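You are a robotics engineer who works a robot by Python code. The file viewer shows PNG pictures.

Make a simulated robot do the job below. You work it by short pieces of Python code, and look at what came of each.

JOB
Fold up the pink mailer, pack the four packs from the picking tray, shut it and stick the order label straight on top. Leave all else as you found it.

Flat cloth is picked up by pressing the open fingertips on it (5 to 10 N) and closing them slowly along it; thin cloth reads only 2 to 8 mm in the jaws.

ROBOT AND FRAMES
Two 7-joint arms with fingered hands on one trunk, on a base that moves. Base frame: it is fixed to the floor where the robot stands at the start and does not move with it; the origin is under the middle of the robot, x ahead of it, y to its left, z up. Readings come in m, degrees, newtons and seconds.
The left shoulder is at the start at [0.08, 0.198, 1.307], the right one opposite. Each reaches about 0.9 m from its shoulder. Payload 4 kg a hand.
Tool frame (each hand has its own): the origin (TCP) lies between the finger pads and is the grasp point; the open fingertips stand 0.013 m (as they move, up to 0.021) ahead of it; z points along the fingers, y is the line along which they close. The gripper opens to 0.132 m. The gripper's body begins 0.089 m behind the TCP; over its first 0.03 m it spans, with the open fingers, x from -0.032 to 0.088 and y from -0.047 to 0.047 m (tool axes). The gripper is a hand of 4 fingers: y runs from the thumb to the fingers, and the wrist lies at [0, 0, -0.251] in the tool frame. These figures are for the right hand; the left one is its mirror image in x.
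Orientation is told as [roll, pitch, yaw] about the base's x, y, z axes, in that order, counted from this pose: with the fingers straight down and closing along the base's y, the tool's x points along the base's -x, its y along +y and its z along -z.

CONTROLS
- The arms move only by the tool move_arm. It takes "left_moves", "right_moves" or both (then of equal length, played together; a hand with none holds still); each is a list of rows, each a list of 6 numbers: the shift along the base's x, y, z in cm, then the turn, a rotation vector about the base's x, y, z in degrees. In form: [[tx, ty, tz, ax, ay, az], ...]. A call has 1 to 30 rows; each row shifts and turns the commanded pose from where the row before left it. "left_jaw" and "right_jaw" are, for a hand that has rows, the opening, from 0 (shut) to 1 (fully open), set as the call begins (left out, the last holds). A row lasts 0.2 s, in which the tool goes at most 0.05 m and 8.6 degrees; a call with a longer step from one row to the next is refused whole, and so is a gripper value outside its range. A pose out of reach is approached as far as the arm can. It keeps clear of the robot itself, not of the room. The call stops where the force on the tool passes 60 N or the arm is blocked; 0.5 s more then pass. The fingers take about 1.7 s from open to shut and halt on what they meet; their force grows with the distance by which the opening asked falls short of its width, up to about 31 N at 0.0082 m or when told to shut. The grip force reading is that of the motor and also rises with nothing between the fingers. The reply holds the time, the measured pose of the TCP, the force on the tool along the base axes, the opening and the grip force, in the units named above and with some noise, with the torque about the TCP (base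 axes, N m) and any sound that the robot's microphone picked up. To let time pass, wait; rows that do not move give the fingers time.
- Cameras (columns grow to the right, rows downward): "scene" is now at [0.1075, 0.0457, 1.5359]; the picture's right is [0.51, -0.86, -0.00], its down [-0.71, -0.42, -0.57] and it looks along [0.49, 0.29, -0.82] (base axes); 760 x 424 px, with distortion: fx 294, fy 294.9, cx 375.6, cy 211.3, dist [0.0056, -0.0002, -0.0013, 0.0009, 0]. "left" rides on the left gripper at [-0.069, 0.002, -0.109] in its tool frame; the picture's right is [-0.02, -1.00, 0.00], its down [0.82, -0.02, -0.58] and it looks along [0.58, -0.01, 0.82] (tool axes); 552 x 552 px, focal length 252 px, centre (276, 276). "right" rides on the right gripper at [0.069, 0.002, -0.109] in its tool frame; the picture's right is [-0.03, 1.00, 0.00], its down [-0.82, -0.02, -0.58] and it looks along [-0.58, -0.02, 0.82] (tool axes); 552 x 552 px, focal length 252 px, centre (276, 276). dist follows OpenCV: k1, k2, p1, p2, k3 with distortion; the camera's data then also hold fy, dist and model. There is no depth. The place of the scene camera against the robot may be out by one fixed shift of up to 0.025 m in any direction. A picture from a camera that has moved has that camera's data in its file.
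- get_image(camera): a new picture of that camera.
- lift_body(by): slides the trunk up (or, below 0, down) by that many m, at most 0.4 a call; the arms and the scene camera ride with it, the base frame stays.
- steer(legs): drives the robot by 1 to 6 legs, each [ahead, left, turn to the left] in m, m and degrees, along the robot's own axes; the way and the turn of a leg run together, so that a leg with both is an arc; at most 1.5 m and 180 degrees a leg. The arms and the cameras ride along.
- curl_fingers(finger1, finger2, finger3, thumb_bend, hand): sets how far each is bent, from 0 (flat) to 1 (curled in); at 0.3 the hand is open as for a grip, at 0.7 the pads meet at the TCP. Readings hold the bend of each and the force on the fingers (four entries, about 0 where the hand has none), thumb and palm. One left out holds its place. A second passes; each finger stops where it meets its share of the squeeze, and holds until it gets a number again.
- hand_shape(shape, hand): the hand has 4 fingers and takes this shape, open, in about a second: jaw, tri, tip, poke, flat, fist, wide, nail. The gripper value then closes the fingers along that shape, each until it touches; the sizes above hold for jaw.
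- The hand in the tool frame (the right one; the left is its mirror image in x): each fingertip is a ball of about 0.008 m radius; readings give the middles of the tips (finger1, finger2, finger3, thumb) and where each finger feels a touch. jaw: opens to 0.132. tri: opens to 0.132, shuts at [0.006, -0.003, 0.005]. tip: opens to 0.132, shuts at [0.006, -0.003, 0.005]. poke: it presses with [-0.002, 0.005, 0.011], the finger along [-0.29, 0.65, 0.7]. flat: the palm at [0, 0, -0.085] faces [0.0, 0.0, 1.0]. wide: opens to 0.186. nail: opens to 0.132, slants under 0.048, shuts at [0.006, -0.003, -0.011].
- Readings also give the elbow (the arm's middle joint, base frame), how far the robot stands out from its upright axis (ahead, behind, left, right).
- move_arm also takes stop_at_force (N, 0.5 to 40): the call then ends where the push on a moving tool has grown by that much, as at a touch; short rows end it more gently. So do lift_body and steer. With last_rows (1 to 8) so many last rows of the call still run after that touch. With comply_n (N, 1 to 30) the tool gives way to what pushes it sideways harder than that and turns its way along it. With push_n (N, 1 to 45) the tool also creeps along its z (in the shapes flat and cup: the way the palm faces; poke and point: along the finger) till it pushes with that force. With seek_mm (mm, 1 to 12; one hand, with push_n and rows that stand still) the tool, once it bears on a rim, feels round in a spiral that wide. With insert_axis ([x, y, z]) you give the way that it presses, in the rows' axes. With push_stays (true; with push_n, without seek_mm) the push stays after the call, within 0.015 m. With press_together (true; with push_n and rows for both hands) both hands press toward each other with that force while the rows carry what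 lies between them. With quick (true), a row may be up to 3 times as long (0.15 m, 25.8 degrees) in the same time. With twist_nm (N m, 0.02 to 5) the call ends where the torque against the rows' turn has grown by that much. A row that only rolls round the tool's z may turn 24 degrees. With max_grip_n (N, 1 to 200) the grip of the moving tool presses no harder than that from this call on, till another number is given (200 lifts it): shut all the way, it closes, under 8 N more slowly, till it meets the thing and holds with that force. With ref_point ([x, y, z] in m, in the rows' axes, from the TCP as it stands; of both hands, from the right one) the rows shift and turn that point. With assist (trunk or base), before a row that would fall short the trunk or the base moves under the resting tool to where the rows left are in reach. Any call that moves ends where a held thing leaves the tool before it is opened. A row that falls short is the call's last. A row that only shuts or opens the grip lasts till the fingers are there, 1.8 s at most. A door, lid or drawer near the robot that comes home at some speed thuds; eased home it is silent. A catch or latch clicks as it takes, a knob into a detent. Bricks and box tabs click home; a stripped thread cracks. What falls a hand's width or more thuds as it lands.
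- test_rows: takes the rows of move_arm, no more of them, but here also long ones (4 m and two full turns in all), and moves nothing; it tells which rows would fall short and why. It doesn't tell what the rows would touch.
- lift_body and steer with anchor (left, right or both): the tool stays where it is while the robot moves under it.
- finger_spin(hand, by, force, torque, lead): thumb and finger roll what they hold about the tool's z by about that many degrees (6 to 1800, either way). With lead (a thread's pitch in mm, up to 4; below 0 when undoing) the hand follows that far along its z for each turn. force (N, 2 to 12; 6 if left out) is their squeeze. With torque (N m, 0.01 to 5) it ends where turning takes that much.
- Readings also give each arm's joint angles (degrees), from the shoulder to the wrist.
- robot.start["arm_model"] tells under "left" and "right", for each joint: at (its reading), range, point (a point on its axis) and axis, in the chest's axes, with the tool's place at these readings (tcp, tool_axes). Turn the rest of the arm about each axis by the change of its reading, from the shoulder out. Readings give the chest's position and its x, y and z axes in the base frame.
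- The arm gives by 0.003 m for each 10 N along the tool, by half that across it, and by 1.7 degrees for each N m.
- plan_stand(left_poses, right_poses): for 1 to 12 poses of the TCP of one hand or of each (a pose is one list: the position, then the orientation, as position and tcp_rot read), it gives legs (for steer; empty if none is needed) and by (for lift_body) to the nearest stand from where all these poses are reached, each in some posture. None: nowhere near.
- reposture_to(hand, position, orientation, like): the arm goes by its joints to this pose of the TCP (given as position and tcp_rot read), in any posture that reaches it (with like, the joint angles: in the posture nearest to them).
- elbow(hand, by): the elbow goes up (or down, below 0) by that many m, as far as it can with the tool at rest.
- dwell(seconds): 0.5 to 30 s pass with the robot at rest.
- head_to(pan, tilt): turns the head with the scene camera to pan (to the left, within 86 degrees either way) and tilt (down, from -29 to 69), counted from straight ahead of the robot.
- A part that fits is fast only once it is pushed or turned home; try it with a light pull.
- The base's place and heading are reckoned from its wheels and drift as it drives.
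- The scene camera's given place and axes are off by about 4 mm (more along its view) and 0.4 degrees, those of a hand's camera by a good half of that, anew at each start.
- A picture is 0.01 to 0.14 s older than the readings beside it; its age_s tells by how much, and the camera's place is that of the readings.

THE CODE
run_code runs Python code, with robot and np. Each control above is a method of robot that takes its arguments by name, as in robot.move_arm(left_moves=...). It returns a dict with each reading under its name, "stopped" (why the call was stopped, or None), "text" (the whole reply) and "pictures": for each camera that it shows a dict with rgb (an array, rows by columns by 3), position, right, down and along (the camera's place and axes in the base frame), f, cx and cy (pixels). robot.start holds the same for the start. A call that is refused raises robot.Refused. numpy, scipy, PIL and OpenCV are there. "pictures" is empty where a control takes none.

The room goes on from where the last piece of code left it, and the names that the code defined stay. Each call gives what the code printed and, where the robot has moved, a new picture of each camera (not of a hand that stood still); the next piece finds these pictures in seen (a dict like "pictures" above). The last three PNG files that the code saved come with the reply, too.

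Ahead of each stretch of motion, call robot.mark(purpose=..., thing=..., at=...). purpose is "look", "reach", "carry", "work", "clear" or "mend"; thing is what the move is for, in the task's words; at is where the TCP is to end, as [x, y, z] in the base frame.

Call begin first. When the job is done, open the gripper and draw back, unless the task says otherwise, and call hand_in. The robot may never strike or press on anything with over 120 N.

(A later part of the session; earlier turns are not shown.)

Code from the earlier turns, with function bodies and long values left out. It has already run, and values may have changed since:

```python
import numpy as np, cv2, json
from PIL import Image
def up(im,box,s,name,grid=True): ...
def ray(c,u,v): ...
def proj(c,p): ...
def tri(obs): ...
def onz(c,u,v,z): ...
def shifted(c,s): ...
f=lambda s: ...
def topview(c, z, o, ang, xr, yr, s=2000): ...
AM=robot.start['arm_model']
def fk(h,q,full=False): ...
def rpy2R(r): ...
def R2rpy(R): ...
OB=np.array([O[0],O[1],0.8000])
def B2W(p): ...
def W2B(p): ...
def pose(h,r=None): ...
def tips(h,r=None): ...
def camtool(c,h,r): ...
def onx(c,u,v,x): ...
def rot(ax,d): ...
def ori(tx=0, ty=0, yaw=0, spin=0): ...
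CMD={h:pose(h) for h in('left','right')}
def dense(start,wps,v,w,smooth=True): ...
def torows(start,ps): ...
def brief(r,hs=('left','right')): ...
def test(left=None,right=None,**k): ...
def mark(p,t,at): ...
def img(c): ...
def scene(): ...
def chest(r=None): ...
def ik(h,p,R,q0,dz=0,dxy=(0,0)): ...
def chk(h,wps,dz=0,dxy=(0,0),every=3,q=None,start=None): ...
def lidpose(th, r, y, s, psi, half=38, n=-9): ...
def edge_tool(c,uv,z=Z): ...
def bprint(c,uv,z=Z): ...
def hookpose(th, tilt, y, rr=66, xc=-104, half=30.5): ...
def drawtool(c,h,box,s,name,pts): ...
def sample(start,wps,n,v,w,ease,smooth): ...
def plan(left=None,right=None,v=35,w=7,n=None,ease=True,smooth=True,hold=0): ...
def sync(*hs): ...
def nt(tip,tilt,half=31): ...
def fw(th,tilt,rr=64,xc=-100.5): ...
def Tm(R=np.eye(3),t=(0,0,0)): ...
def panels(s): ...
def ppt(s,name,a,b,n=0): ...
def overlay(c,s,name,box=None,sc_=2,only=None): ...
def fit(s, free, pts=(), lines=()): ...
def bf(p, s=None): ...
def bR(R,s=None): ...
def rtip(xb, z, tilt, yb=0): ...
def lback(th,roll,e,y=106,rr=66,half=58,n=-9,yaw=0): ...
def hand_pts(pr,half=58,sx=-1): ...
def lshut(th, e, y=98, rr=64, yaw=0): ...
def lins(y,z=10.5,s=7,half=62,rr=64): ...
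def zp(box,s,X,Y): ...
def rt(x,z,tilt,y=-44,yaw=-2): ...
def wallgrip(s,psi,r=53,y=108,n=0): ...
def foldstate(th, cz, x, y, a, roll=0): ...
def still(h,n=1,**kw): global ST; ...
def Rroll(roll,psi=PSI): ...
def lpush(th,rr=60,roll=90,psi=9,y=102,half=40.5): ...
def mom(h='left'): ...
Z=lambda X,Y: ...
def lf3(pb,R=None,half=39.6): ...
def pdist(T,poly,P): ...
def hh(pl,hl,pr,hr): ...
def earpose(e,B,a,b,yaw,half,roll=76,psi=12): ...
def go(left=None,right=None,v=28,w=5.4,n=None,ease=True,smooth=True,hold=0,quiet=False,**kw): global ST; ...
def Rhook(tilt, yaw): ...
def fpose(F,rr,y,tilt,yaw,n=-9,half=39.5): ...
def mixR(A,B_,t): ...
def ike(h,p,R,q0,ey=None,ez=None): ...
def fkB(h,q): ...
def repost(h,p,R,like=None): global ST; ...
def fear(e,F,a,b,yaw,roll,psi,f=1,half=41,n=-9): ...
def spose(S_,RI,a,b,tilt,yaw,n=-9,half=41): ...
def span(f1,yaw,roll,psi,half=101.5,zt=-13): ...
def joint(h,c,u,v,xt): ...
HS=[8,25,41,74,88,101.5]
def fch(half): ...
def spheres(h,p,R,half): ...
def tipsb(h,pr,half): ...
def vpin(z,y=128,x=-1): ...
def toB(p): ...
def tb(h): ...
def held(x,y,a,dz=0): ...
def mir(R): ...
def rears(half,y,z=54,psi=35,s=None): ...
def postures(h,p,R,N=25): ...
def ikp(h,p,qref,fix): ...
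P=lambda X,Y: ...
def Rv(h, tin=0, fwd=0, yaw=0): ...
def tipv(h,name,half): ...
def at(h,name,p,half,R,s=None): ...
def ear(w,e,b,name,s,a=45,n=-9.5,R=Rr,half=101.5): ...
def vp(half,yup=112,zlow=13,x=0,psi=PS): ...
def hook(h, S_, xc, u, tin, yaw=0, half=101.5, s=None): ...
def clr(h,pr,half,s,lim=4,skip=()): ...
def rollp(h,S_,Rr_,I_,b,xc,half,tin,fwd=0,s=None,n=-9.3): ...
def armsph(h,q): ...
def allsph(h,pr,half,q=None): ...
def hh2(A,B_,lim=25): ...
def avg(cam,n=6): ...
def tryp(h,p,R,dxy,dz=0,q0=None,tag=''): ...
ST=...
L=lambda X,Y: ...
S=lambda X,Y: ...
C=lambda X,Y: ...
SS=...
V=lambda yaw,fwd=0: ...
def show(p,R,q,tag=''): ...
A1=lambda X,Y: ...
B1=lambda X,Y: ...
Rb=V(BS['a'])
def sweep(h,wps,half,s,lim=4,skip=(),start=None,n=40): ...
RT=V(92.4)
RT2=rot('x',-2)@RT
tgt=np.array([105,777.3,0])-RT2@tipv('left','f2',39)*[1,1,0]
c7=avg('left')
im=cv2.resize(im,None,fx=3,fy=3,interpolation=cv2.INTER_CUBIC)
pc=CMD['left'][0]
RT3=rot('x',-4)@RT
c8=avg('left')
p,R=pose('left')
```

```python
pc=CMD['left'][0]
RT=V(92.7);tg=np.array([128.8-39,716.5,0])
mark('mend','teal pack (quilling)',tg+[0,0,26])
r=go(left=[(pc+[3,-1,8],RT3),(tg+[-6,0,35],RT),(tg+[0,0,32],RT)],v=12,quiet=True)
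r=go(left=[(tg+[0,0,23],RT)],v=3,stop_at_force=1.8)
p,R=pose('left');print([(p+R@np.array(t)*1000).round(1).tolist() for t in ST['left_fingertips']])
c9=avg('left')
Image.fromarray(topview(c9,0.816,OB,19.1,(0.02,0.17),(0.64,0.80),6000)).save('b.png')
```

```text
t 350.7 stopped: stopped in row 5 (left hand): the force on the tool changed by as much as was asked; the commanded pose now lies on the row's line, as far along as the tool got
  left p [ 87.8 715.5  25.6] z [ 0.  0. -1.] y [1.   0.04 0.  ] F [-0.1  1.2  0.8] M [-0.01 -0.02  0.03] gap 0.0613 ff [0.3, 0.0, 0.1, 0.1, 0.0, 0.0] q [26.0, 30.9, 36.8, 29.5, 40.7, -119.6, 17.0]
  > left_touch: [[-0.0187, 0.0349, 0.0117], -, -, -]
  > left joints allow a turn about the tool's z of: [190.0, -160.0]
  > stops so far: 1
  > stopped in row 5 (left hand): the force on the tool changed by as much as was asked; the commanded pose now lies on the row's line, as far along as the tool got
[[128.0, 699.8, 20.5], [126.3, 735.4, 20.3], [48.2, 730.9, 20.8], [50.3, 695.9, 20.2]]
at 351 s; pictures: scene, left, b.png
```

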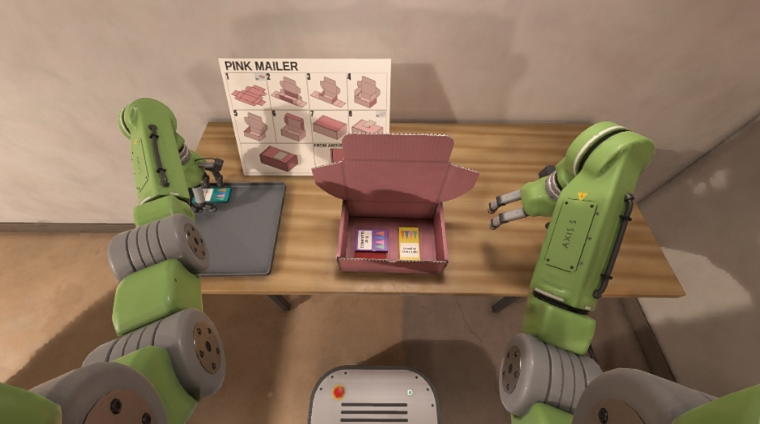

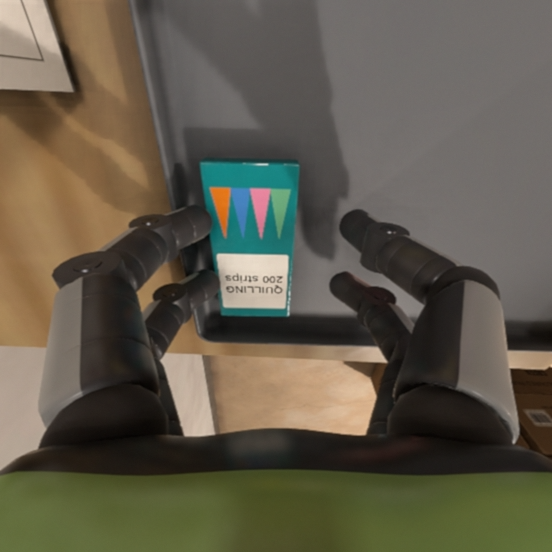

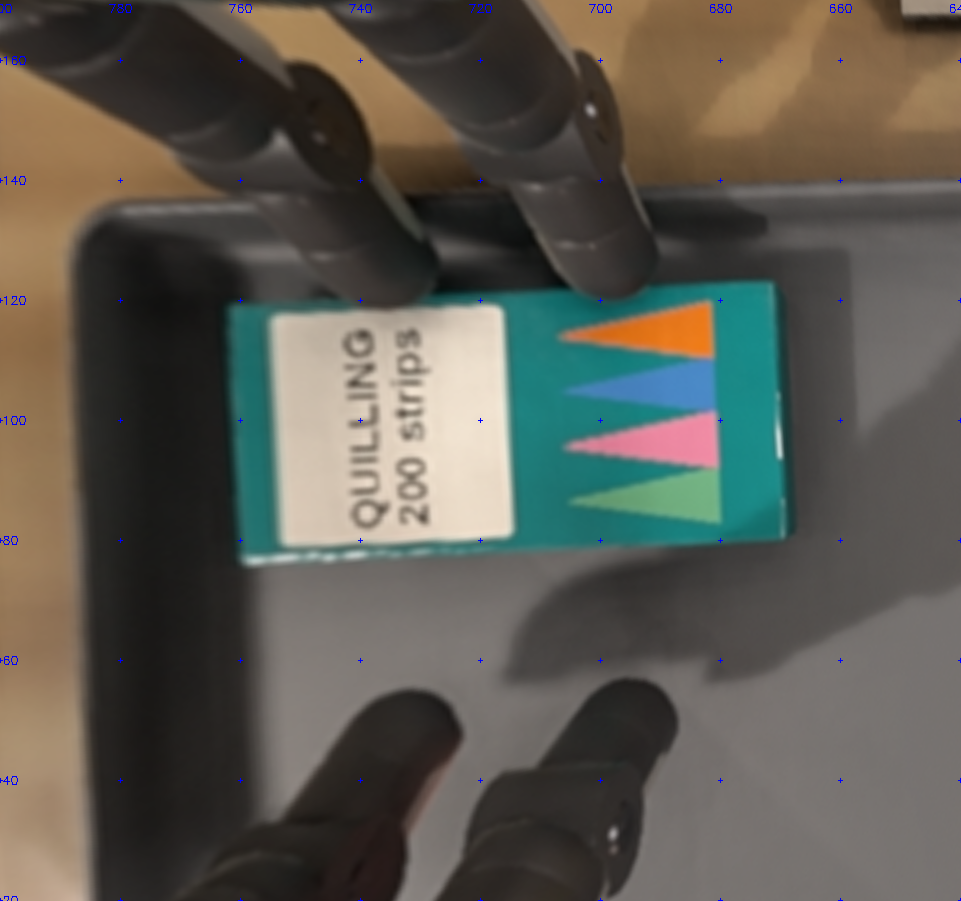

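```python
pc=CMD['left'][0]
mark('reach','teal pack (quilling)',[pc[0]-10,pc[1],18])
r=go(left=[(pc+[-14,-0.6,-0.3],RT)],v=5,quiet=True)
print(pose('left')[0].round(1),ST['left_finger forces'])
r=go(left=[(pc+[-10,-0.4,-2],RT),(np.r_[pc[:2]+[-9.5,-0.4],15],RT)],v=3.5,stop_at_force=2.5)
p,R=pose('left');print([(p+R@np.array(t)*1000).round(1).tolist() for t in ST['left_fingertips']])
if p[2]<20.3:
    r=go(left=[(np.r_[CMD['left'][0][:2],max(CMD['left'][0][2]-1.3,17.6)],RT)],n=1,hold=3,left_jaw=25/186,max_grip_n=10)
    print(ST['left_fingertips'])
```

```text
[ 73.7 714.4  23.9] [0.6, 0.5, 0.0, 0.0, 0.0, 0.0]
t 353.9 stopped: stopped in row 6 (left hand): the force on the tool changed by as much as was asked; the commanded pose now lies on the row's line, as far along as the tool got
  left p [ 78.3 715.6  19.8] z [-0.01  0.   -1.  ] y [ 1.    0.05 -0.01] F [-0.8 -0.7  1. ] M [-0.   -0.03  0.03] gap 0.0609 ff [0.6, 0.0, 0.1, 0.0, 0.0, 0.0] q [26.4, 28.8, 38.1, 30.1, 40.7, -119.9, 17.3]
  > left_touch: [[-0.0182, 0.0393, 0.0149], -, -, -]
  > left joints allow a turn about the tool's z of: [190.0, -160.0]
  > stops so far: 1
  > stopped in row 6 (left hand): the force on the tool changed by as much as was asked; the commanded pose now lies on the row's line, as far along as the tool got
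[[118.6, 700.2, 14.4], [114.7, 735.8, 13.8], [38.5, 730.7, 15.3], [40.9, 695.8, 14.8]]
t 355.1 stopped: None
  left p [ 77.2 715.   18.5] z [ 0.  0. -1.] y [1.   0.05 0.  ] F [ 0.3 -0.7  3.2] M [ 0.02 -0.03  0.  ] gap 0.0391 ff [10.2, 10.9, 9.9, 0.0, 10.2, 0.0] q [26.4, 27.9, 38.6, 30.7, 40.7, -119.6, 17.2]
  > left_mean force: [0.01, -0.57, 3.9]
  > left_touch: [[-0.0197, 0.0243, 0.006], [0.0176, 0.0232, 0.0061], [0.0176, -0.0228, 0.0059], [-0.0177, -0.0209, 0.0051]]
  > right_mean force: [-0.12, -0.01, 0.17]
  > left joints allow a turn about the tool's z of: [190.0, -160.0]
  > stops so far: 1
[[-0.0182, 0.0284, 0.0047], [0.0178, 0.0271, 0.0052], [0.018, -0.0275, 0.0056], [-0.0172, -0.027, 0.0045]]
at 355 s; pictures: scene, left
```

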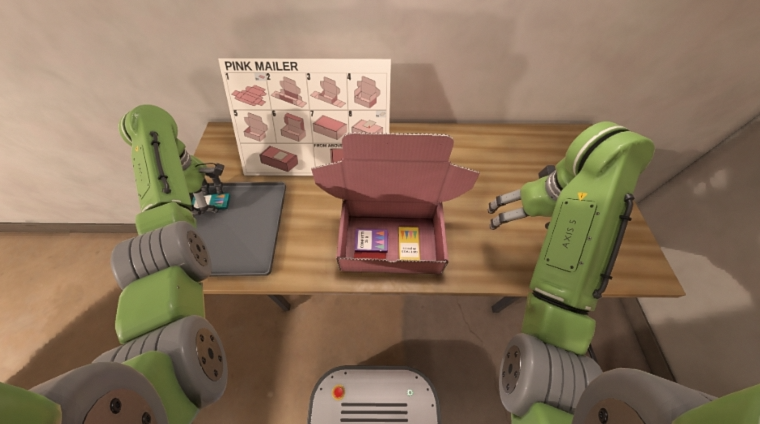

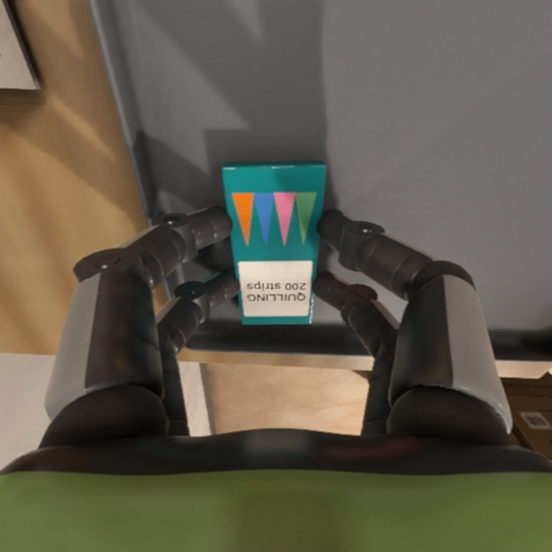

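```python
PL4=bf((-7,-45.5,0))
mark('carry','teal pack (quilling)',PL4+[0,0,28])
pc=CMD['left'][0]
r=go(left=[(pc+[-4,-5,32],RT)],v=12)
tz=[t[2] for t in ST['left_touch']];print(tz,ST['left_fingertips'])
if not r['stopped'] and np.mean(tz)<0.0061:
    wp=[((40,640,100),V(76)),(bf((-4,210,121)),V(32)),(bf((-6,60,121)),V(6)),(bf((-7,-32,100)),Rb),(bf((-7,-45.5,65)),Rb),(bf((-7,-45.5,35)),Rb)]
    print(sweep('left',wp,28,SS,8))
    r=go(left=wp,v=32,w=7)
    print(toB(pose('left')[0]).round(1))
    if not r['stopped']:
        r=go(left=[(bf((-7,-45.5,24)),Rb)],v=4,stop_at_force=2.5);tb('left')
```

```text
t 356.4 stopped: None
  left p [ 73.9 709.6  47.9] z [ 0.  0. -1.] y [1.   0.05 0.  ] F [ 0.  -0.2 -0.4] M [ 0.    0.   -0.01] gap 0.0391 ff [9.5, 9.5, 8.8, 0.0, 10.3, 0.0] q [26.1, 25.2, 45.7, 30.4, 44.6, -126.1, 21.3]
  > left_touch: [[-0.0183, 0.0225, 0.0052], [0.0178, 0.0213, 0.0052], [0.0193, -0.0233, 0.0045], [-0.0186, -0.021, 0.0062]]
  > left joints allow a turn about the tool's z of: [200.0, -160.0]
  > stops so far: 1
[0.0052, 0.0052, 0.0045, 0.0062] [[-0.0182, 0.0284, 0.0047], [0.0178, 0.0271, 0.0052], [0.018, -0.0275, 0.0056], [-0.0172, -0.027, 0.0045]]
{}
t 361.8 stopped: None
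  left p [-43.9 183.6  33.5] z [-0. -0. -1.] y [-0.03 -1.    0.  ] F [-0.3 -0.3 -0.5] M [ 0.    0.   -0.02] gap 0.0391 ff [9.3, 9.4, 8.7, 0.0, 10.1, 0.0] q [-37.1, -0.3, 64.4, 41.3, 49.1, -133.1, -5.3]
  > left_touch: [[-0.0191, 0.023, 0.0051], [0.0183, 0.0217, 0.0045], [0.0194, -0.0216, 0.005], [-0.0182, -0.0211, 0.0044]]
  > left joints allow a turn about the tool's z of: [190.0, -190.0]
  > stops so far: 1
[ -7.8 -45.4  33.5]
t 363.2 stopped: stopped in row 5 (left hand): the force on the tool changed by as much as was asked; the commanded pose now lies on the row's line, as far along as the tool got
  left p [-43.7 183.1  28.7] z [-0. -0. -1.] y [-0.03 -1.    0.  ] F [-0.1 -0.6 -0.4] M [-0.02  0.01  0.02] gap 0.0394 ff [9.7, 9.6, 8.9, 0.1, 10.5, 0.0] q [-37.0, -0.1, 63.3, 41.5, 48.2, -131.8, -6.2]
  > left_touch: [[-0.0191, 0.022, 0.005], [0.0183, 0.0215, 0.0054], [0.019, -0.0238, 0.0043], [-0.0179, -0.0203, 0.0048]]
  > left joints allow a turn about the tool's z of: [180.0, -190.0]
  > stops so far: 1
  > stopped in row 5 (left hand): the force on the tool changed by as much as was asked; the commanded pose now lies on the row's line, as far along as the tool got
  f1 [-25.8 -74.3  24. ] [-26.7 -67.9  23.7]
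  f2 [ 10.2 -73.   23.5] [ 10.7 -67.4  23.3]
  f3 [ 10.4 -18.4  23.1] [ 11.4 -22.1  24.4]
  th [-24.8 -18.9  24.2] [-25.5 -25.6  23.9]
at 363 s; pictures: scene, left
```

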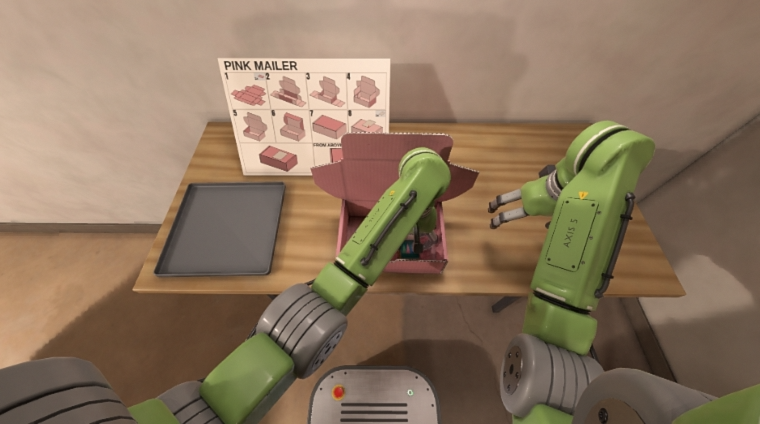

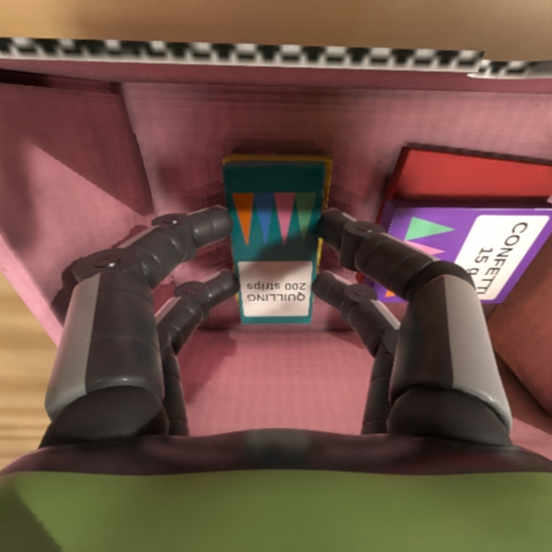

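```python
def Rs(h,tilt=0,psi=0,roll=0):
    # hand points to the box middle along y, camera on top, f1/f2 behind; tilt down, psi forward, roll: top toward the robot
    R=np.array([[0,1,0],[0,0,1],[1,0,0.]])
    R=rot('y',-roll)@rot('z',-psi)@rot('x',-tilt)@R
    return R if h=='right' else mir(R)
print(Rs('right').round(2),Rs('left').round(2),np.linalg.det(Rs('left')))
print(HS,[fch(h) for h in (9.5,32,87,100)])
def sh(h,p,R,q,tag=''):
    q,ep,er,pts=ik(h,bf(p),bR(R),q);print(tag,np.round(p),q.round(0),'ERR %.0f %.0f'%(ep,er) if ep>1 or er>.5 else '','elb',toB(pts[3]).round(0),'wr',toB(pts[5]).round(0));return q
q=ST['left_joint angles']
for t in (60,45,30,20): q=sh('left',(0,100,42),Rs('left',t),q,'hold %d'%t)
for p in ((118,165,163),(55,115,163),(76,65,163)): q=sh('left',p,Rs('left',0),q,'flap')
q=[25,27,38,31,130,-153,60]
for ro in (0,35,70,105):
    rr=np.radians(ro);q=sh('right',(76-45*np.sin(rr),-85,229+45*np.cos(rr)),Rs('right',0,0,ro),q,'tuck %d'%ro)
for p in ((118,-165,163),(55,-115,163),(76,-65,163)): q=sh('right',p,Rs('right',0),q,'flap')
for t in (20,30,45): q=sh('right',(0,-100,42),Rs('right',t),q,'hold %d'%t)
print(AM['right']['range'])
_=postures('right',bf((76,-85,274)),bR(Rs('right')))
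```

```text
[[0. 1. 0.]
 [0. 0. 1.]
 [1. 0. 0.]] [[ 0.  1.  0.]
 [ 0.  0. -1.]
 [-1.  0.  0.]] 1.0
[8, 25, 41, 74, 88, 101.5] [[(30, -90, 10), (np.float64(39.661764705882355), np.float64(-44.26470588235294), 10), (np.float64(26.279411764705884), np.float64(-12.088235294117647), 8.5), (9.5, np.float64(5.0), 8)], [(30, -90, 10), (np.float64(49.5625), np.float64(-48.75), 10), (np.float64(44.96875), np.float64(-14.3125), 8.5), (32, np.float64(5.0), 8)], [(30, -90, 10), (np.float64(60.714285714285715), np.float64(-54.857142857142854), 10), (np.float64(77.28571428571429), np.float64(-24.714285714285715), 8.5), (87, np.float64(-1.5), 8)], [(30, -90, 10), (np.float64(66.33333333333333), np.float64(-56.77777777777778), 10), (np.float64(87.77777777777777), np.float64(-30.333333333333332), 8.5), (100, np.float64(-11.333333333333334), 8)]]
hold 60 [  0 100  42] [  -2.  -27.   86.   40.   72. -121.   46.]  elb [-307.  227.  246.] wr [ -0. 226. 260.]
hold 45 [  0 100  42] [   6.  -25.   82.   36.   86. -121.   38.]  elb [-304.  239.  238.] wr [ -0. 278. 220.]
hold 30 [  0 100  42] [  11.  -20.   75.   30.  101. -123.   32.]  elb [-294.  250.  228.] wr [ -0. 318. 168.]
hold 20 [  0 100  42] [  14.  -15.   69.   25.  111. -125.   28.]  elb [-282.  258.  221.] wr [ -0. 336. 128.]
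flap [118 165 163] [  19.   33.   34.    8.  140. -141.   39.]  elb [-149.  317.  278.] wr [118. 416. 163.]
flap [ 55 115 163] [  16.    2.   58.   24.  140. -137.   45.]  elb [-231.  277.  230.] wr [ 55. 366. 163.]
flap [ 76  65 163] [   9.    5.   54.   25.  133. -126.   38.]  elb [-219.  260.  229.] wr [ 76. 316. 163.]
tuck 0 [ 76. -85. 274.] [  22.    7.   52.   45.  150. -141.   71.]  elb [-209. -231.  230.] wr [  76. -336.  274.]
tuck 35 [ 50. -85. 266.] [  23.    2.   51.   55.  153. -143.   40.]  elb [-231. -227.  209.] wr [  50. -336.  266.]
tuck 70 [ 34. -85. 244.] [  24.   -0.   46.   61.  154. -145.    5.]  elb [-247. -223.  192.] wr [  34. -336.  244.]
tuck 105 [ 33. -85. 217.] [  24.    2.   40.   63.  153. -145.  -32.]  elb [-250. -221.  180.] wr [  32. -336.  217.]
flap [ 118 -165  163] [  28.   39.   23.   13.  149. -155.   50.]  elb [-138. -289.  275.] wr [ 118. -416.  163.]
flap [  55 -115  163] [  26.    7.   46.   35.  153. -152.   61.]  elb [-221. -241.  212.] wr [  55. -366.  163.]
flap [ 76 -65 163] [  20.    8.   43.   37.  142. -138.   51.]  elb [-213. -223.  208.] wr [  76. -316.  163.]
hold 20 [   0 -100   42] [  25.   -7.   45.   49.  125. -145.   47.]  elb [-278. -214.  175.] wr [  -0. -336.  128.]
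hold 30 [   0 -100   42] [  23.  -10.   49.   56.  117. -144.   51.]  elb [-286. -205.  177.] wr [  -0. -318.  168.]
hold 45 [   0 -100   42] [  18.  -14.   53.   65.  104. -145.   57.]  elb [-293. -193.  180.] wr [  -0. -278.  220.]
[[-107.0, 107.0], [-66.0, 124.0], [-26.0, 95.0], [2.0, 147.0], [-164.0, 164.0], [-164.0, 164.0], [-172.0, 172.0]]
[  22.    5.   82.    3. -146.  143.  124.] elb [-251.    3.  310.] wr [  32. -109.  274.]
[  22.    6.   57.   40. -140.  141.  139.] elb [-251.    3.  239.] wr [  32. -109.  274.]
[  22.   35.  -12.   92. -134.  139.  154.] elb [-238.   -2.  174.] wr [  32. -109.  274.]
[  22.   10.   44.   54.  151. -141.   73.] elb [-248.    2.  215.] wr [  32. -109.  274.]
[  22.    3.   72.   22.  148. -142.   63.] elb [-253.    4.  274.] wr [  32. -109.  274.]
[  22.   42.  -25.   98.  152. -139.   80.] elb [-238.   -2.  176.] wr [  32. -109.  274.]
[  22.    5.   82.    3.  146. -143.   56.] elb [-251.    3.  310.] wr [  32. -109.  274.]
[  22.   22.   15.   77.  152. -139.   79.] elb [-240.   -1.  183.] wr [  32. -109.  274.]
[  22.   21.   17.   75. -135.  139.  152.] elb [-241.   -1.  185.] wr [  32. -109.  274.]
[  22.   31.   -3.   88.  152. -139.   80.] elb [-238.   -2.  175.] wr [  32. -109.  274.]
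at 363 s; pictures: none, as the robot has not moved
```

```python
BR=bR(np.eye(3))
def WP(l): return [(bf(p),bR(R)) for p,R in l]
RL=Rs('left');V0=V(0)
wl=WP([((-7,-45,62),V0),((-9,-28,118),V0),((-22,60,165),mixR(V0,RL,0.3)),((-12,135,230),mixR(V0,RL,0.65)),((35,152,270),mixR(V0,RL,0.93)),((71,132,274),RL)])
print(sweep('left',wl,34,SS,10,n=60));q=chk('left',wl,every=4)
RPin=Rv('right',0,28)
pp=np.array([-9,0,35.5])-RPin@np.array([18.2,0,5]);print(pp,RPin@np.array([18.2,0,5]))
p0,R_=CMD['right'];print(toB(p0))
wr=WP([((-14,-200,138),Rv('right',0,17)),((-8,-90,135),Rv('right',0,24)),(pp+[-2,-10,70],RPin),(pp+[0,0,30],RPin),(pp+[0,0,8],RPin)])
print(sweep('right',wr,46,SS,10,n=60));q=chk('right',wr,every=3)
```

```text
{'f1m|RR-': 8, 'f1m|RR+': 10, 'f2m|RR-': 8, 'f2m|RR+': 10, 'f1m|IR-': 8, 'f2m|IR-': 8, 'body|Tk+': 3}
0 [-43. 184.  54.] [ -37.    0.   67.   40.   51. -136.   -4.]  elb [-286.  365.  252.] wr [-43. 184. 305.]
4 [-47. 216. 132.] [ -30.   -4.   88.   28.   68. -149.    7.]  elb [-283.  386.  302.] wr [-27. 237. 382.]
8 [-55. 280. 160.] [ -13.   -8.   94.   25.  101. -163.   25.] ERR 6 1 elb [-280.  434.  308.] wr [ 12. 368. 381.]
9 [-55. 293. 168.] [  -9.   -8.   94.   24.  106. -163.   27.] ERR 12 2 elb [-278.  444.  308.] wr [ 19. 400. 374.]
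10 [-55. 306. 177.] [  -5.   -8.   94.   22.  112. -163.   29.] ERR 17 4 elb [-275.  455.  309.] wr [ 25. 431. 368.]
11 [-54. 319. 186.] [  -1.   -7.   94.   19.  117. -163.   31.] ERR 22 5 elb [-273.  464.  311.] wr [ 30. 461. 360.]
12 [-52. 331. 196.] [   3.   -6.   94.   16.  122. -163.   33.] ERR 25 5 elb [-270.  474.  315.] wr [ 35. 489. 353.]
13 [-50. 343. 206.] [   6.    1.   94.    3.  125. -163.   33.] ERR 31 4 elb [-255.  483.  335.] wr [ 51. 513. 344.]
14 [-48. 352. 215.] [   9.    1.   94.    3.  129. -163.   37.] ERR 31 5 elb [-257.  491.  333.] wr [ 46. 537. 338.]
15 [-45. 360. 224.] [  11.   -0.   94.    3.  134. -163.   41.] ERR 30 6 elb [-260.  498.  331.] wr [ 41. 558. 331.]
16 [-42. 365. 232.] [  14.   -8.   94.   15.  140. -163.   49.] ERR 21 8 elb [-279.  501.  309.] wr [ 18. 574. 330.]
17 [-38. 369. 241.] [  15.   -7.   94.   13.  144. -163.   53.] ERR 17 7 elb [-279.  506.  311.] wr [ 17. 588. 325.]
18 [-31. 373. 249.] [  17.   -5.   94.    9.  148. -163.   57.] ERR 13 6 elb [-275.  511.  316.] wr [ 18. 600. 320.]
19 [-23. 376. 257.] [  18.   -2.   94.    3.  150. -163.   59.] ERR 8 4 elb [-270.  516.  325.] wr [ 22. 612. 314.]
20 [-12. 379. 264.] [  19.   -0.   91.    3.  154. -163.   63.] ERR 3 2 elb [-265.  520.  322.] wr [ 25. 621. 308.]
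23 [ 40. 359. 274.] [  17.    5.   80.    6.  144. -139.   54.]  elb [-246.  520.  305.] wr [ 46. 610. 274.]
[ 4.7223  0.     48.4591] [-13.7223   0.     -12.9591]
[   5.8638 -276.39    128.6   ]
{}
0 [-44. -25. 133.] [ 17. -37.  90.  69. 129. 141.  21.]  elb [-369.   55.  244.] wr [-103.  -24.  377.]
3 [-54.  45. 138.] [  5. -44.  85.  84. 129. 138.  35.]  elb [-399.   69.  228.] wr [-132.   47.  377.]
6 [-48. 117. 136.] [-10. -42.  79.  91. 127. 133.  51.]  elb [-405.   74.  212.] wr [-144.  120.  368.]
9 [-37. 195. 128.] [-25. -35.  73.  89. 123. 128.  66.]  elb [-391.   85.  202.] wr [-149.  198.  353.]
12 [-30. 229.  80.] [-30. -31.  63.  87. 126. 117.  78.]  elb [-392.   88.  183.] wr [-148.  232.  302.]
13 [-30. 229.  56.] [-30. -30.  59.  87. 129. 112.  82.]  elb [-398.   85.  176.] wr [-148.  232.  278.]
at 363 s; pictures: none, as the robot has not moved
```

```python
Ry=lambda a:rot('y',-a)
wl=WP([((-7,-45,62),V0),((-9,-28,118),Ry(6)@V(8)),((-12,60,150),Ry(20)@mixR(V(20),RL,0.25)),((-8,140,205),Ry(18)@mixR(V(20),RL,0.62)),((30,158,262),Rs('left',6,10)),((71,134,274),Rs('left',0,2))])
print(sweep('left',wl,34,SS,10,n=60));q=chk('left',wl,every=4)
def timed(h,wps,n,n0=0,n1=0,v=28,w=5.4):
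    ps=sample(CMD[h],wps,n-n0-n1,v,w,True,True);return [CMD[h]]*n0+ps+[ps[-1]]*n1
def hands_dist(pl,pr,hl,hr):
    a=spheres('left',*pl,hl);b=spheres('right',*pr,hr)
    A=np.array([x[1] for x in a]);B=np.array([x[1] for x in b]);D=np.linalg.norm(A[:,None]-B[None],axis=2)-np.array([x[2] for x in a])[:,None]-np.array([x[2] for x in b])[None]
    i,j=np.unravel_index(D.argmin(),D.shape);return round(D.min()),a[i][0],b[j][0]
N=30
PLs=timed('left',wl,N,0,2,v=36,w=7);PRs=timed('right',wr[:-1]+[(bf(pp+[0,0,9]),bR(RPin))],N,13,0,v=36,w=7)
print([hands_dist(a,b,34,46)[0] for a,b in zip(PLs,PRs)])
rl=torows(CMD['left'],PLs);rr=torows(CMD['right'],PRs)
print(np.linalg.norm(np.array(rl)[:,:3],axis=1).max(),np.linalg.norm(np.array(rl)[:,3:],axis=1).max(),np.linalg.norm(np.array(rr)[:,:3],axis=1).max())
print(robot.test_rows(left_moves=rl,right_moves=rr)['text'])
```

```text
{'f1m|RR-': 8, 'f1m|RR+': 10, 'f2m|RR-': 8, 'f2m|RR+': 10, 'f1m|IR-': 8, 'f2m|IR-': 8}
0 [-43. 184.  53.] [ -37.    0.   67.   40.   51. -136.   -4.]  elb [-286.  365.  251.] wr [-43. 184. 305.]
4 [-45. 218. 129.] [ -33.  -14.   86.   45.   57. -142.   10.]  elb [-312.  396.  270.] wr [-69. 241. 378.]
8 [-45. 289. 150.] [ -14.  -33.   94.   59.   70. -135.   11.]  elb [-350.  448.  261.] wr [-77. 380. 383.]
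12 [-43. 345. 182.] [   6.  -25.   94.   48.  109. -153.   27.]  elb [-325.  476.  272.] wr [-37. 505. 375.]
16 [-38. 372. 212.] [  16.  -18.   94.   32.  135. -161.   43.]  elb [-307.  500.  286.] wr [-17. 585. 344.]
20 [-26. 382. 238.] [  21.  -18.   93.   27.  139. -151.   52.]  elb [-309.  510.  284.] wr [-25. 621. 315.]
24 [ -1. 386. 262.] [  23.  -21.   93.   26.  136. -134.   57.]  elb [-319.  511.  277.] wr [-38. 633. 288.]
26 [ 40. 361. 274.] [  18.    1.   77.   16.  143. -137.   56.]  elb [-255.  519.  285.] wr [ 37. 612. 274.]
[119, 113, 113, 122, 138, 159, 180, 200, 219, 236, 253, 269, 284, 292, 290, 278, 263, 249, 235, 220, 204, 184, 164, 139, 120, 109, 103, 109, 114, 116]
3.3831503446326874 5.940628165785961 2.628317098851973
every row is in reach
left fingertips at the last pose, as now bent (base frame): [[0.414, 0.744, 1.091], [0.413, 0.744, 1.055], [0.361, 0.726, 1.055], [0.362, 0.726, 1.091]]
right fingertips at the last pose, as now bent (base frame): [[0.333, 0.643, 0.844], [0.363, 0.651, 0.861], [0.398, 0.541, 0.861], [0.367, 0.53, 0.845]]
at 363 s; pictures: scene
```

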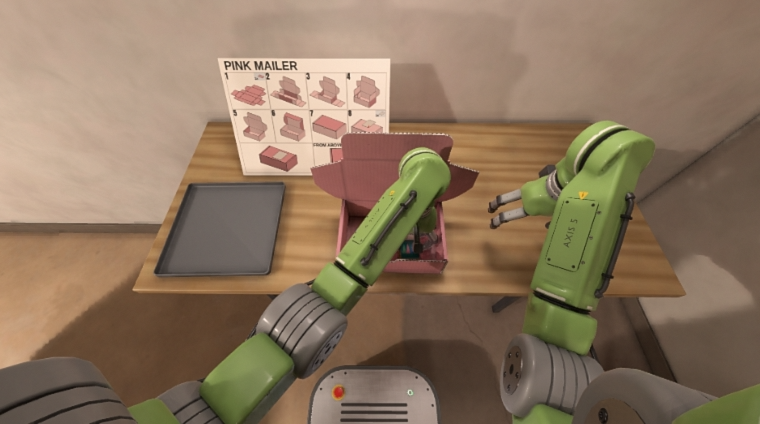

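```python
def run2(PL=None,PR=None,**kw):
    global ST
    W={h:(torows(CMD[h],x),x[-1]) for h,x in(('left',PL),('right',PR)) if x is not None}
    n=len(list(W.values())[0][0])
    for i in range(0,n,30):
        r=robot.move_arm(**{h+'_moves':x[0][i:i+30] for h,x in W.items()},**kw);ST=r
        if r['stopped'] or 'out of reach' in r['text']: break
    for h,x in W.items(): CMD[h]=pose(h,r) if (r['stopped'] or h+' hand out of reach' in r['text']) else x[1]
    brief(r,tuple(W));return r
mark('clear','teal pack (quilling)',bf((-9,-28,118)))
r=go(left=[CMD['left']],n=1,hold=1,left_jaw=52/186,quiet=True)
mark('reach','mailer tuck flap',bf((71,134,274)))
r=run2(PLs,PRs,right_jaw=75/186)
cl=avg('left');sc=avg('scene');cr=avg('right')
overlay(cl,SS,'a.png',None,1.8);overlay(sc,SS,'b.png',(280,110,500,290),5)
```

```text
t 368.6 stopped: stopped in row 18 (right hand): the arm was blocked (arm near the robot's body); the commanded pose is now the measured one
  left p [-38.1 369.9 204.3] z [-0.08 -0.81 -0.58] y [ 0.76 -0.43  0.49] F [-0.5 -1.3  0.4] M [-0.01  0.01  0.02] gap 0.0516 ff [0.0, 0.0, 0.0, 0.0, 0.0, 0.0] q [14.9, -19.3, 94.8, 34.6, 132.9, -163.0, 42.0]
  right p [-52.1  -0.2 136.7] z [ 0.26 -0.02 -0.96] y [ 0.02  1.   -0.01] F [-0.  -0.3  0.3] M [ 0.01 -0.03  0.01] gap 0.075 ff [0.1, 0.0, 0.0, 0.0, 0.0, 0.0] q [12.7, -38.6, 85.4, 80.0, 124.3, 145.7, 21.3]
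  > left joints allow a turn about the tool's z of: [210.0, -130.0]
  > right joints allow a turn about the tool's z of: [160.0, -10.0]
  > stops so far: 2
  > stopped in row 18 (right hand): the arm was blocked (arm near the robot's body); the commanded pose is now the measured one
at 369 s; pictures: scene, right, left, a.png, b.png
```

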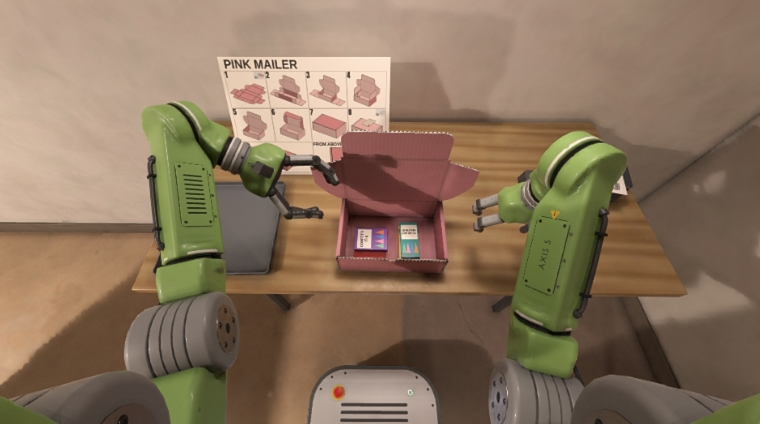

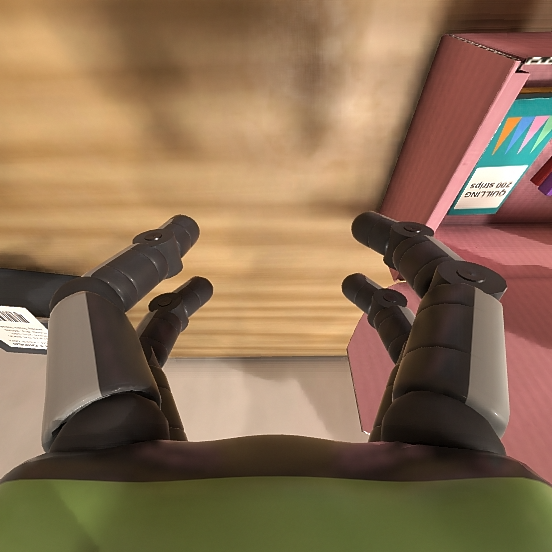

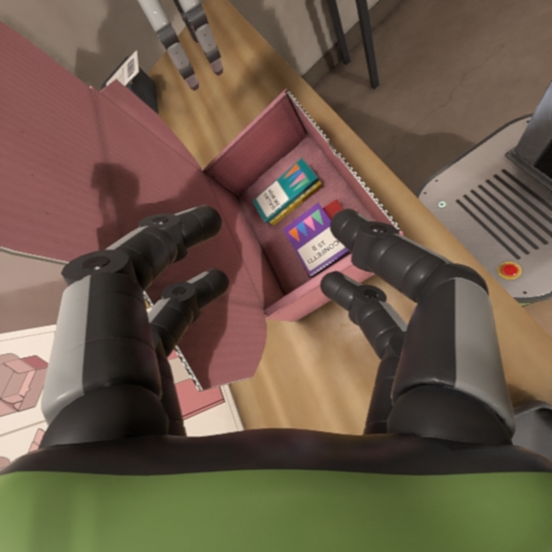

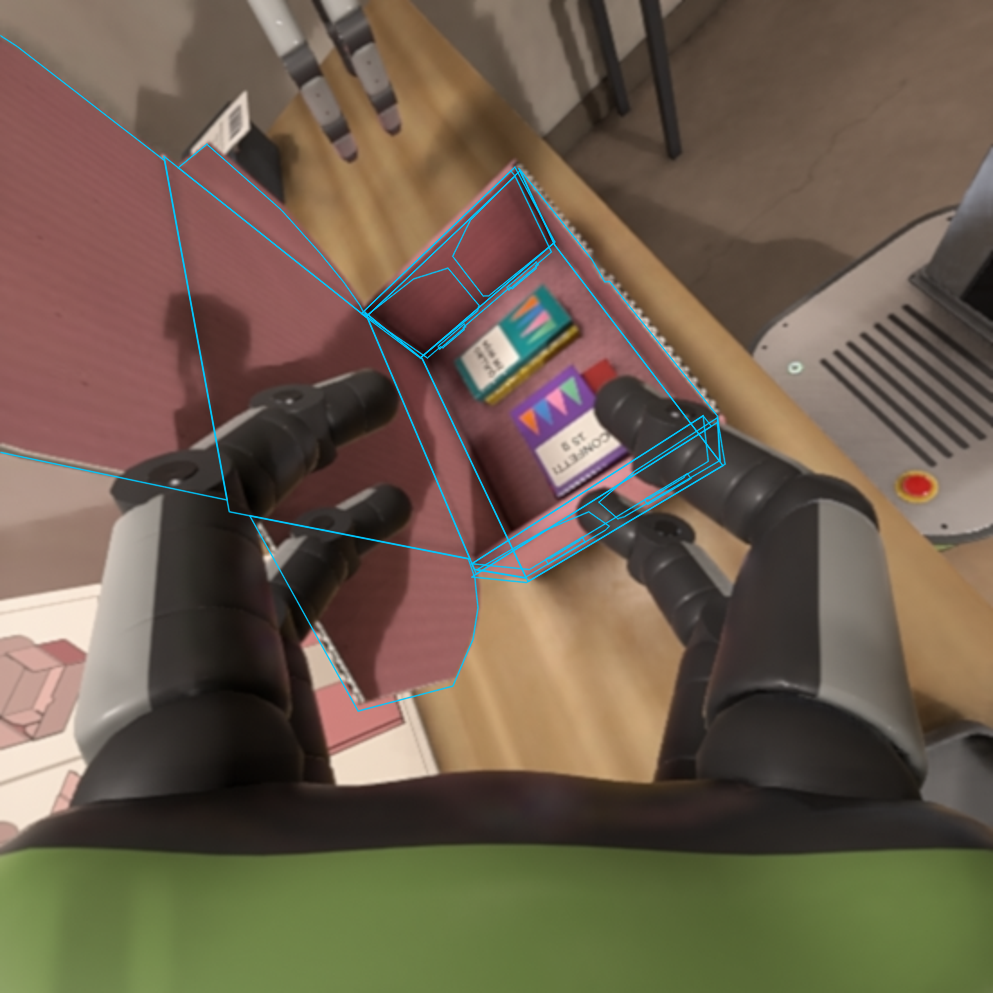

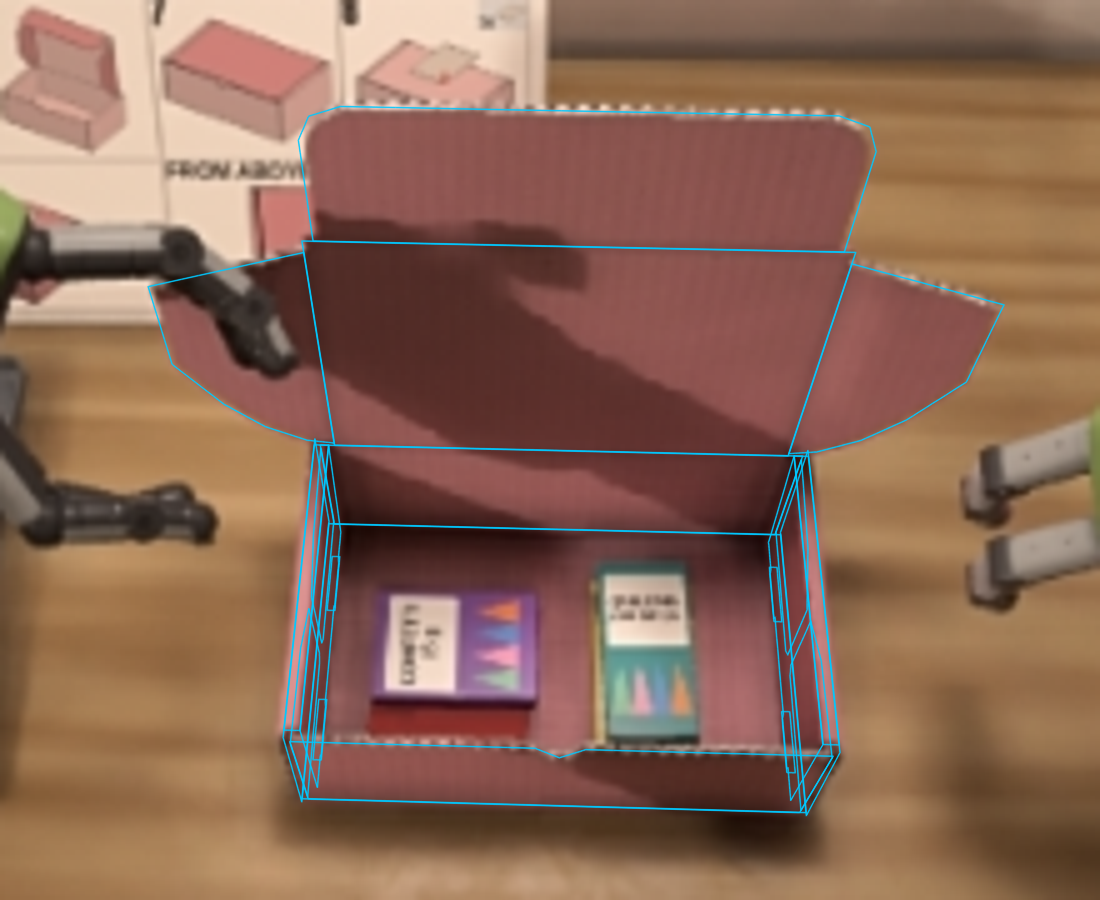

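```python
print(W2B(ST['right_elbow']).round(0),W2B(ST['left_elbow']).round(0),W2B(ST['chest position']).round(0))
for fw,yb,tin in((15,0,0),(15,-45,0),(20,-45,0),(12,-45,10),(10,-45,0)):
    Rp=Rv('right',tin,fw);pp=np.array([-18,yb,35.5])-Rp@np.array([18.2,0,5])
    q=ST['right_joint angles']
    q,ep,er,pts=ik('right',bf(pp),bR(Rp),q);print(fw,yb,tin,pp.round(0),q.round(0),q[2]+q[3],pts[3].round(0),pts[5].round(0))
    for ss in ({**SS,'Tk':90},{**SS,'Tk':60},{**SS,'Tk':55,'Lid':15,'DL':70}): print('   ',clr('right',(bf(pp),bR(Rp)),15,ss,25,skip=('bottom',)))
```

```text
[-379.   60.  229.] [-309.  496.  281.] [-499.  270.  446.]
15 0 0 [-2.  0. 45.] [-26. -23.  62.  77. 126. 129.  69.] 139.69160439406983 [-361.  102.  184.] [-102.  231.  288.]
    {'body|Tk+': 22, 'neck|Tk+': 9, 'neck|Tk-': 23}
    {'wrist|Tk+': 22}
    {'neck|Tk+': -10, 'neck|Tk-': -17, 'wrist|Tk-': -4}
15 -45 0 [ -2. -45.  45.] [-20. -28.  64.  81. 128. 129.  63.] 144.58572756663378 [-375.   89.  183.] [-103.  186.  288.]
    {'body|Tk+': 22, 'neck|Tk+': 9, 'neck|Tk-': 23, 'thm|FR+': 21, 'thm|SR+': 23, 'f3m|RR-': 19, 'f3m|RR+': 22, 'thp|RR-': 20, 'thm|RR-': 16, 'thm|RR+': 20, 'f3m|IR-': 19, 'thp|IR-': 20, 'thm|IR-': 16}
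    {'wrist|Tk+': 22, 'thm|FR+': 21, 'thm|SR+': 23, 'f3m|RR-': 19, 'f3m|RR+': 22, 'thp|RR-': 20, 'thm|RR-': 16, 'thm|RR+': 20, 'f3m|IR-': 19, 'thp|IR-': 20, 'thm|IR-': 16}
    {'neck|Tk+': -10, 'neck|Tk-': -17, 'wrist|Tk-': -4, 'thm|FR+': 21, 'thm|SR+': 23, 'f3m|RR-': 19, 'f3m|RR+': 22, 'thp|RR-': 20, 'thm|RR-': 16, 'thm|RR+': 20, 'f3m|IR-': 19, 'thp|IR-': 20, 'thm|IR-': 16}
20 -45 0 [ -3. -45.  46.] [-21. -32.  62.  86. 131. 121.  68.] 148.32398675942818 [-394.   82.  177.] [-125.  186.  283.]
    {'thp|FR+': 25, 'thm|FR+': 21, 'thm|SR+': 23, 'f3m|RR-': 20, 'f3m|RR+': 24, 'thp|RR-': 20, 'thm|RR-': 16, 'thm|RR+': 18, 'f3m|IR-': 20, 'thp|IR-': 20, 'thm|IR-': 16}
    {'thp|FR+': 25, 'thm|FR+': 21, 'thm|SR+': 23, 'f3m|RR-': 20, 'f3m|RR+': 24, 'thp|RR-': 20, 'thm|RR-': 16, 'thm|RR+': 18, 'f3m|IR-': 20, 'thp|IR-': 20, 'thm|IR-': 16}
    {'neck|Tk+': 0, 'wrist|Tk-': 8, 'thp|FR+': 25, 'thm|FR+': 21, 'thm|SR+': 23, 'f3m|RR-': 20, 'f3m|RR+': 24, 'thp|RR-': 20, 'thm|RR-': 16, 'thm|RR+': 18, 'f3m|IR-': 20, 'thp|IR-': 20, 'thm|IR-': 16}
12 -45 10 [ -1. -46.  44.] [-12. -28.  64.  80. 141. 128.  59.] 144.35288273291042 [-373.   82.  183.] [-90. 141. 286.]
    {'body|Tk+': 16, 'neck|Tk+': -1, 'neck|Tk-': 11, 'wrist|Tk-': 22, 'f3m|FR+': 24, 'thp|FR+': 15, 'thm|FR+': 12, 'f3m|BR+': 19, 'f3p|SR+': 18, 'f3m|SR+': 15, 'thp|SR+': 16, 'thm|SR+': 14, 'f3p|RR-': 12, 'f3m|RR-': 8, 'f3m|RR+': 14, 'thp|RR-': 9, 'thm|RR+': 7, 'f3p|IR-': 12, 'f3m|IR-': 8, 'thp|IR-': 9, 'thm|IR-': 7, 'thT|table': 25}
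    {'neck|Tk+': 15, 'wrist|Tk+': 8, 'f3m|FR+': 24, 'thp|FR+': 15, 'thm|FR+': 12, 'f3m|BR+': 19, 'f3p|SR+': 18, 'f3m|SR+': 15, 'thp|SR+': 16, 'thm|SR+': 14, 'f3p|RR-': 12, 'f3m|RR-': 8, 'f3m|RR+': 14, 'thp|RR-': 9, 'thm|RR+': 7, 'f3p|IR-': 12, 'f3m|IR-': 8, 'thp|IR-': 9, 'thm|IR-': 7, 'thT|table': 25}
    {'body|Tk+': 22, 'neck|Tk+': -12, 'neck|Tk-': -29, 'wrist|Tk-': -12, 'f3m|FR+': 24, 'thp|FR+': 15, 'thm|FR+': 12, 'f3m|BR+': 19, 'f3p|SR+': 18, 'f3m|SR+': 15, 'thp|SR+': 16, 'thm|SR+': 14, 'f3p|RR-': 12, 'f3m|RR-': 8, 'f3m|RR+': 14, 'thp|RR-': 9, 'thm|RR+': 7, 'f3p|IR-': 12, 'f3m|IR-': 8, 'thp|IR-': 9, 'thm|IR-': 7, 'thT|table': 25}
10 -45 0 [ -1. -45.  44.] [-18. -24.  65.  75. 126. 136.  58.] 140.10050787166853 [-356.   94.  190.] [-81. 185. 291.]
    {'body|Tk+': 18, 'neck|Tk+': -7, 'neck|Tk-': 8, 'wrist|Tk-': 21, 'thm|FR+': 22, 'f3m|SR+': 25, 'thm|SR+': 23, 'f3p|RR-': 24, 'f3m|RR-': 18, 'f3m|RR+': 22, 'thp|RR-': 21, 'thm|RR-': 16, 'thm|RR+': 20, 'f3p|IR-': 24, 'f3m|IR-': 18, 'thp|IR-': 21, 'thm|IR-': 16}
    {'neck|Tk+': 8, 'wrist|Tk+': 3, 'thm|FR+': 22, 'f3m|SR+': 25, 'thm|SR+': 23, 'f3p|RR-': 24, 'f3m|RR-': 18, 'f3m|RR+': 22, 'thp|RR-': 21, 'thm|RR-': 16, 'thm|RR+': 20, 'f3p|IR-': 24, 'f3m|IR-': 18, 'thp|IR-': 21, 'thm|IR-': 16}
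    {'neck|Lid+': 25, 'body|Tk+': 24, 'neck|Tk+': -17, 'neck|Tk-': -29, 'wrist|Tk-': -10, 'thm|FR+': 22, 'f3m|SR+': 25, 'thm|SR+': 23, 'f3p|RR-': 24, 'f3m|RR-': 18, 'f3m|RR+': 22, 'thp|RR-': 21, 'thm|RR-': 16, 'thm|RR+': 20, 'f3p|IR-': 24, 'f3m|IR-': 18, 'thp|IR-': 21, 'thm|IR-': 16}
at 369 s; pictures: none, as the robot has not moved
```

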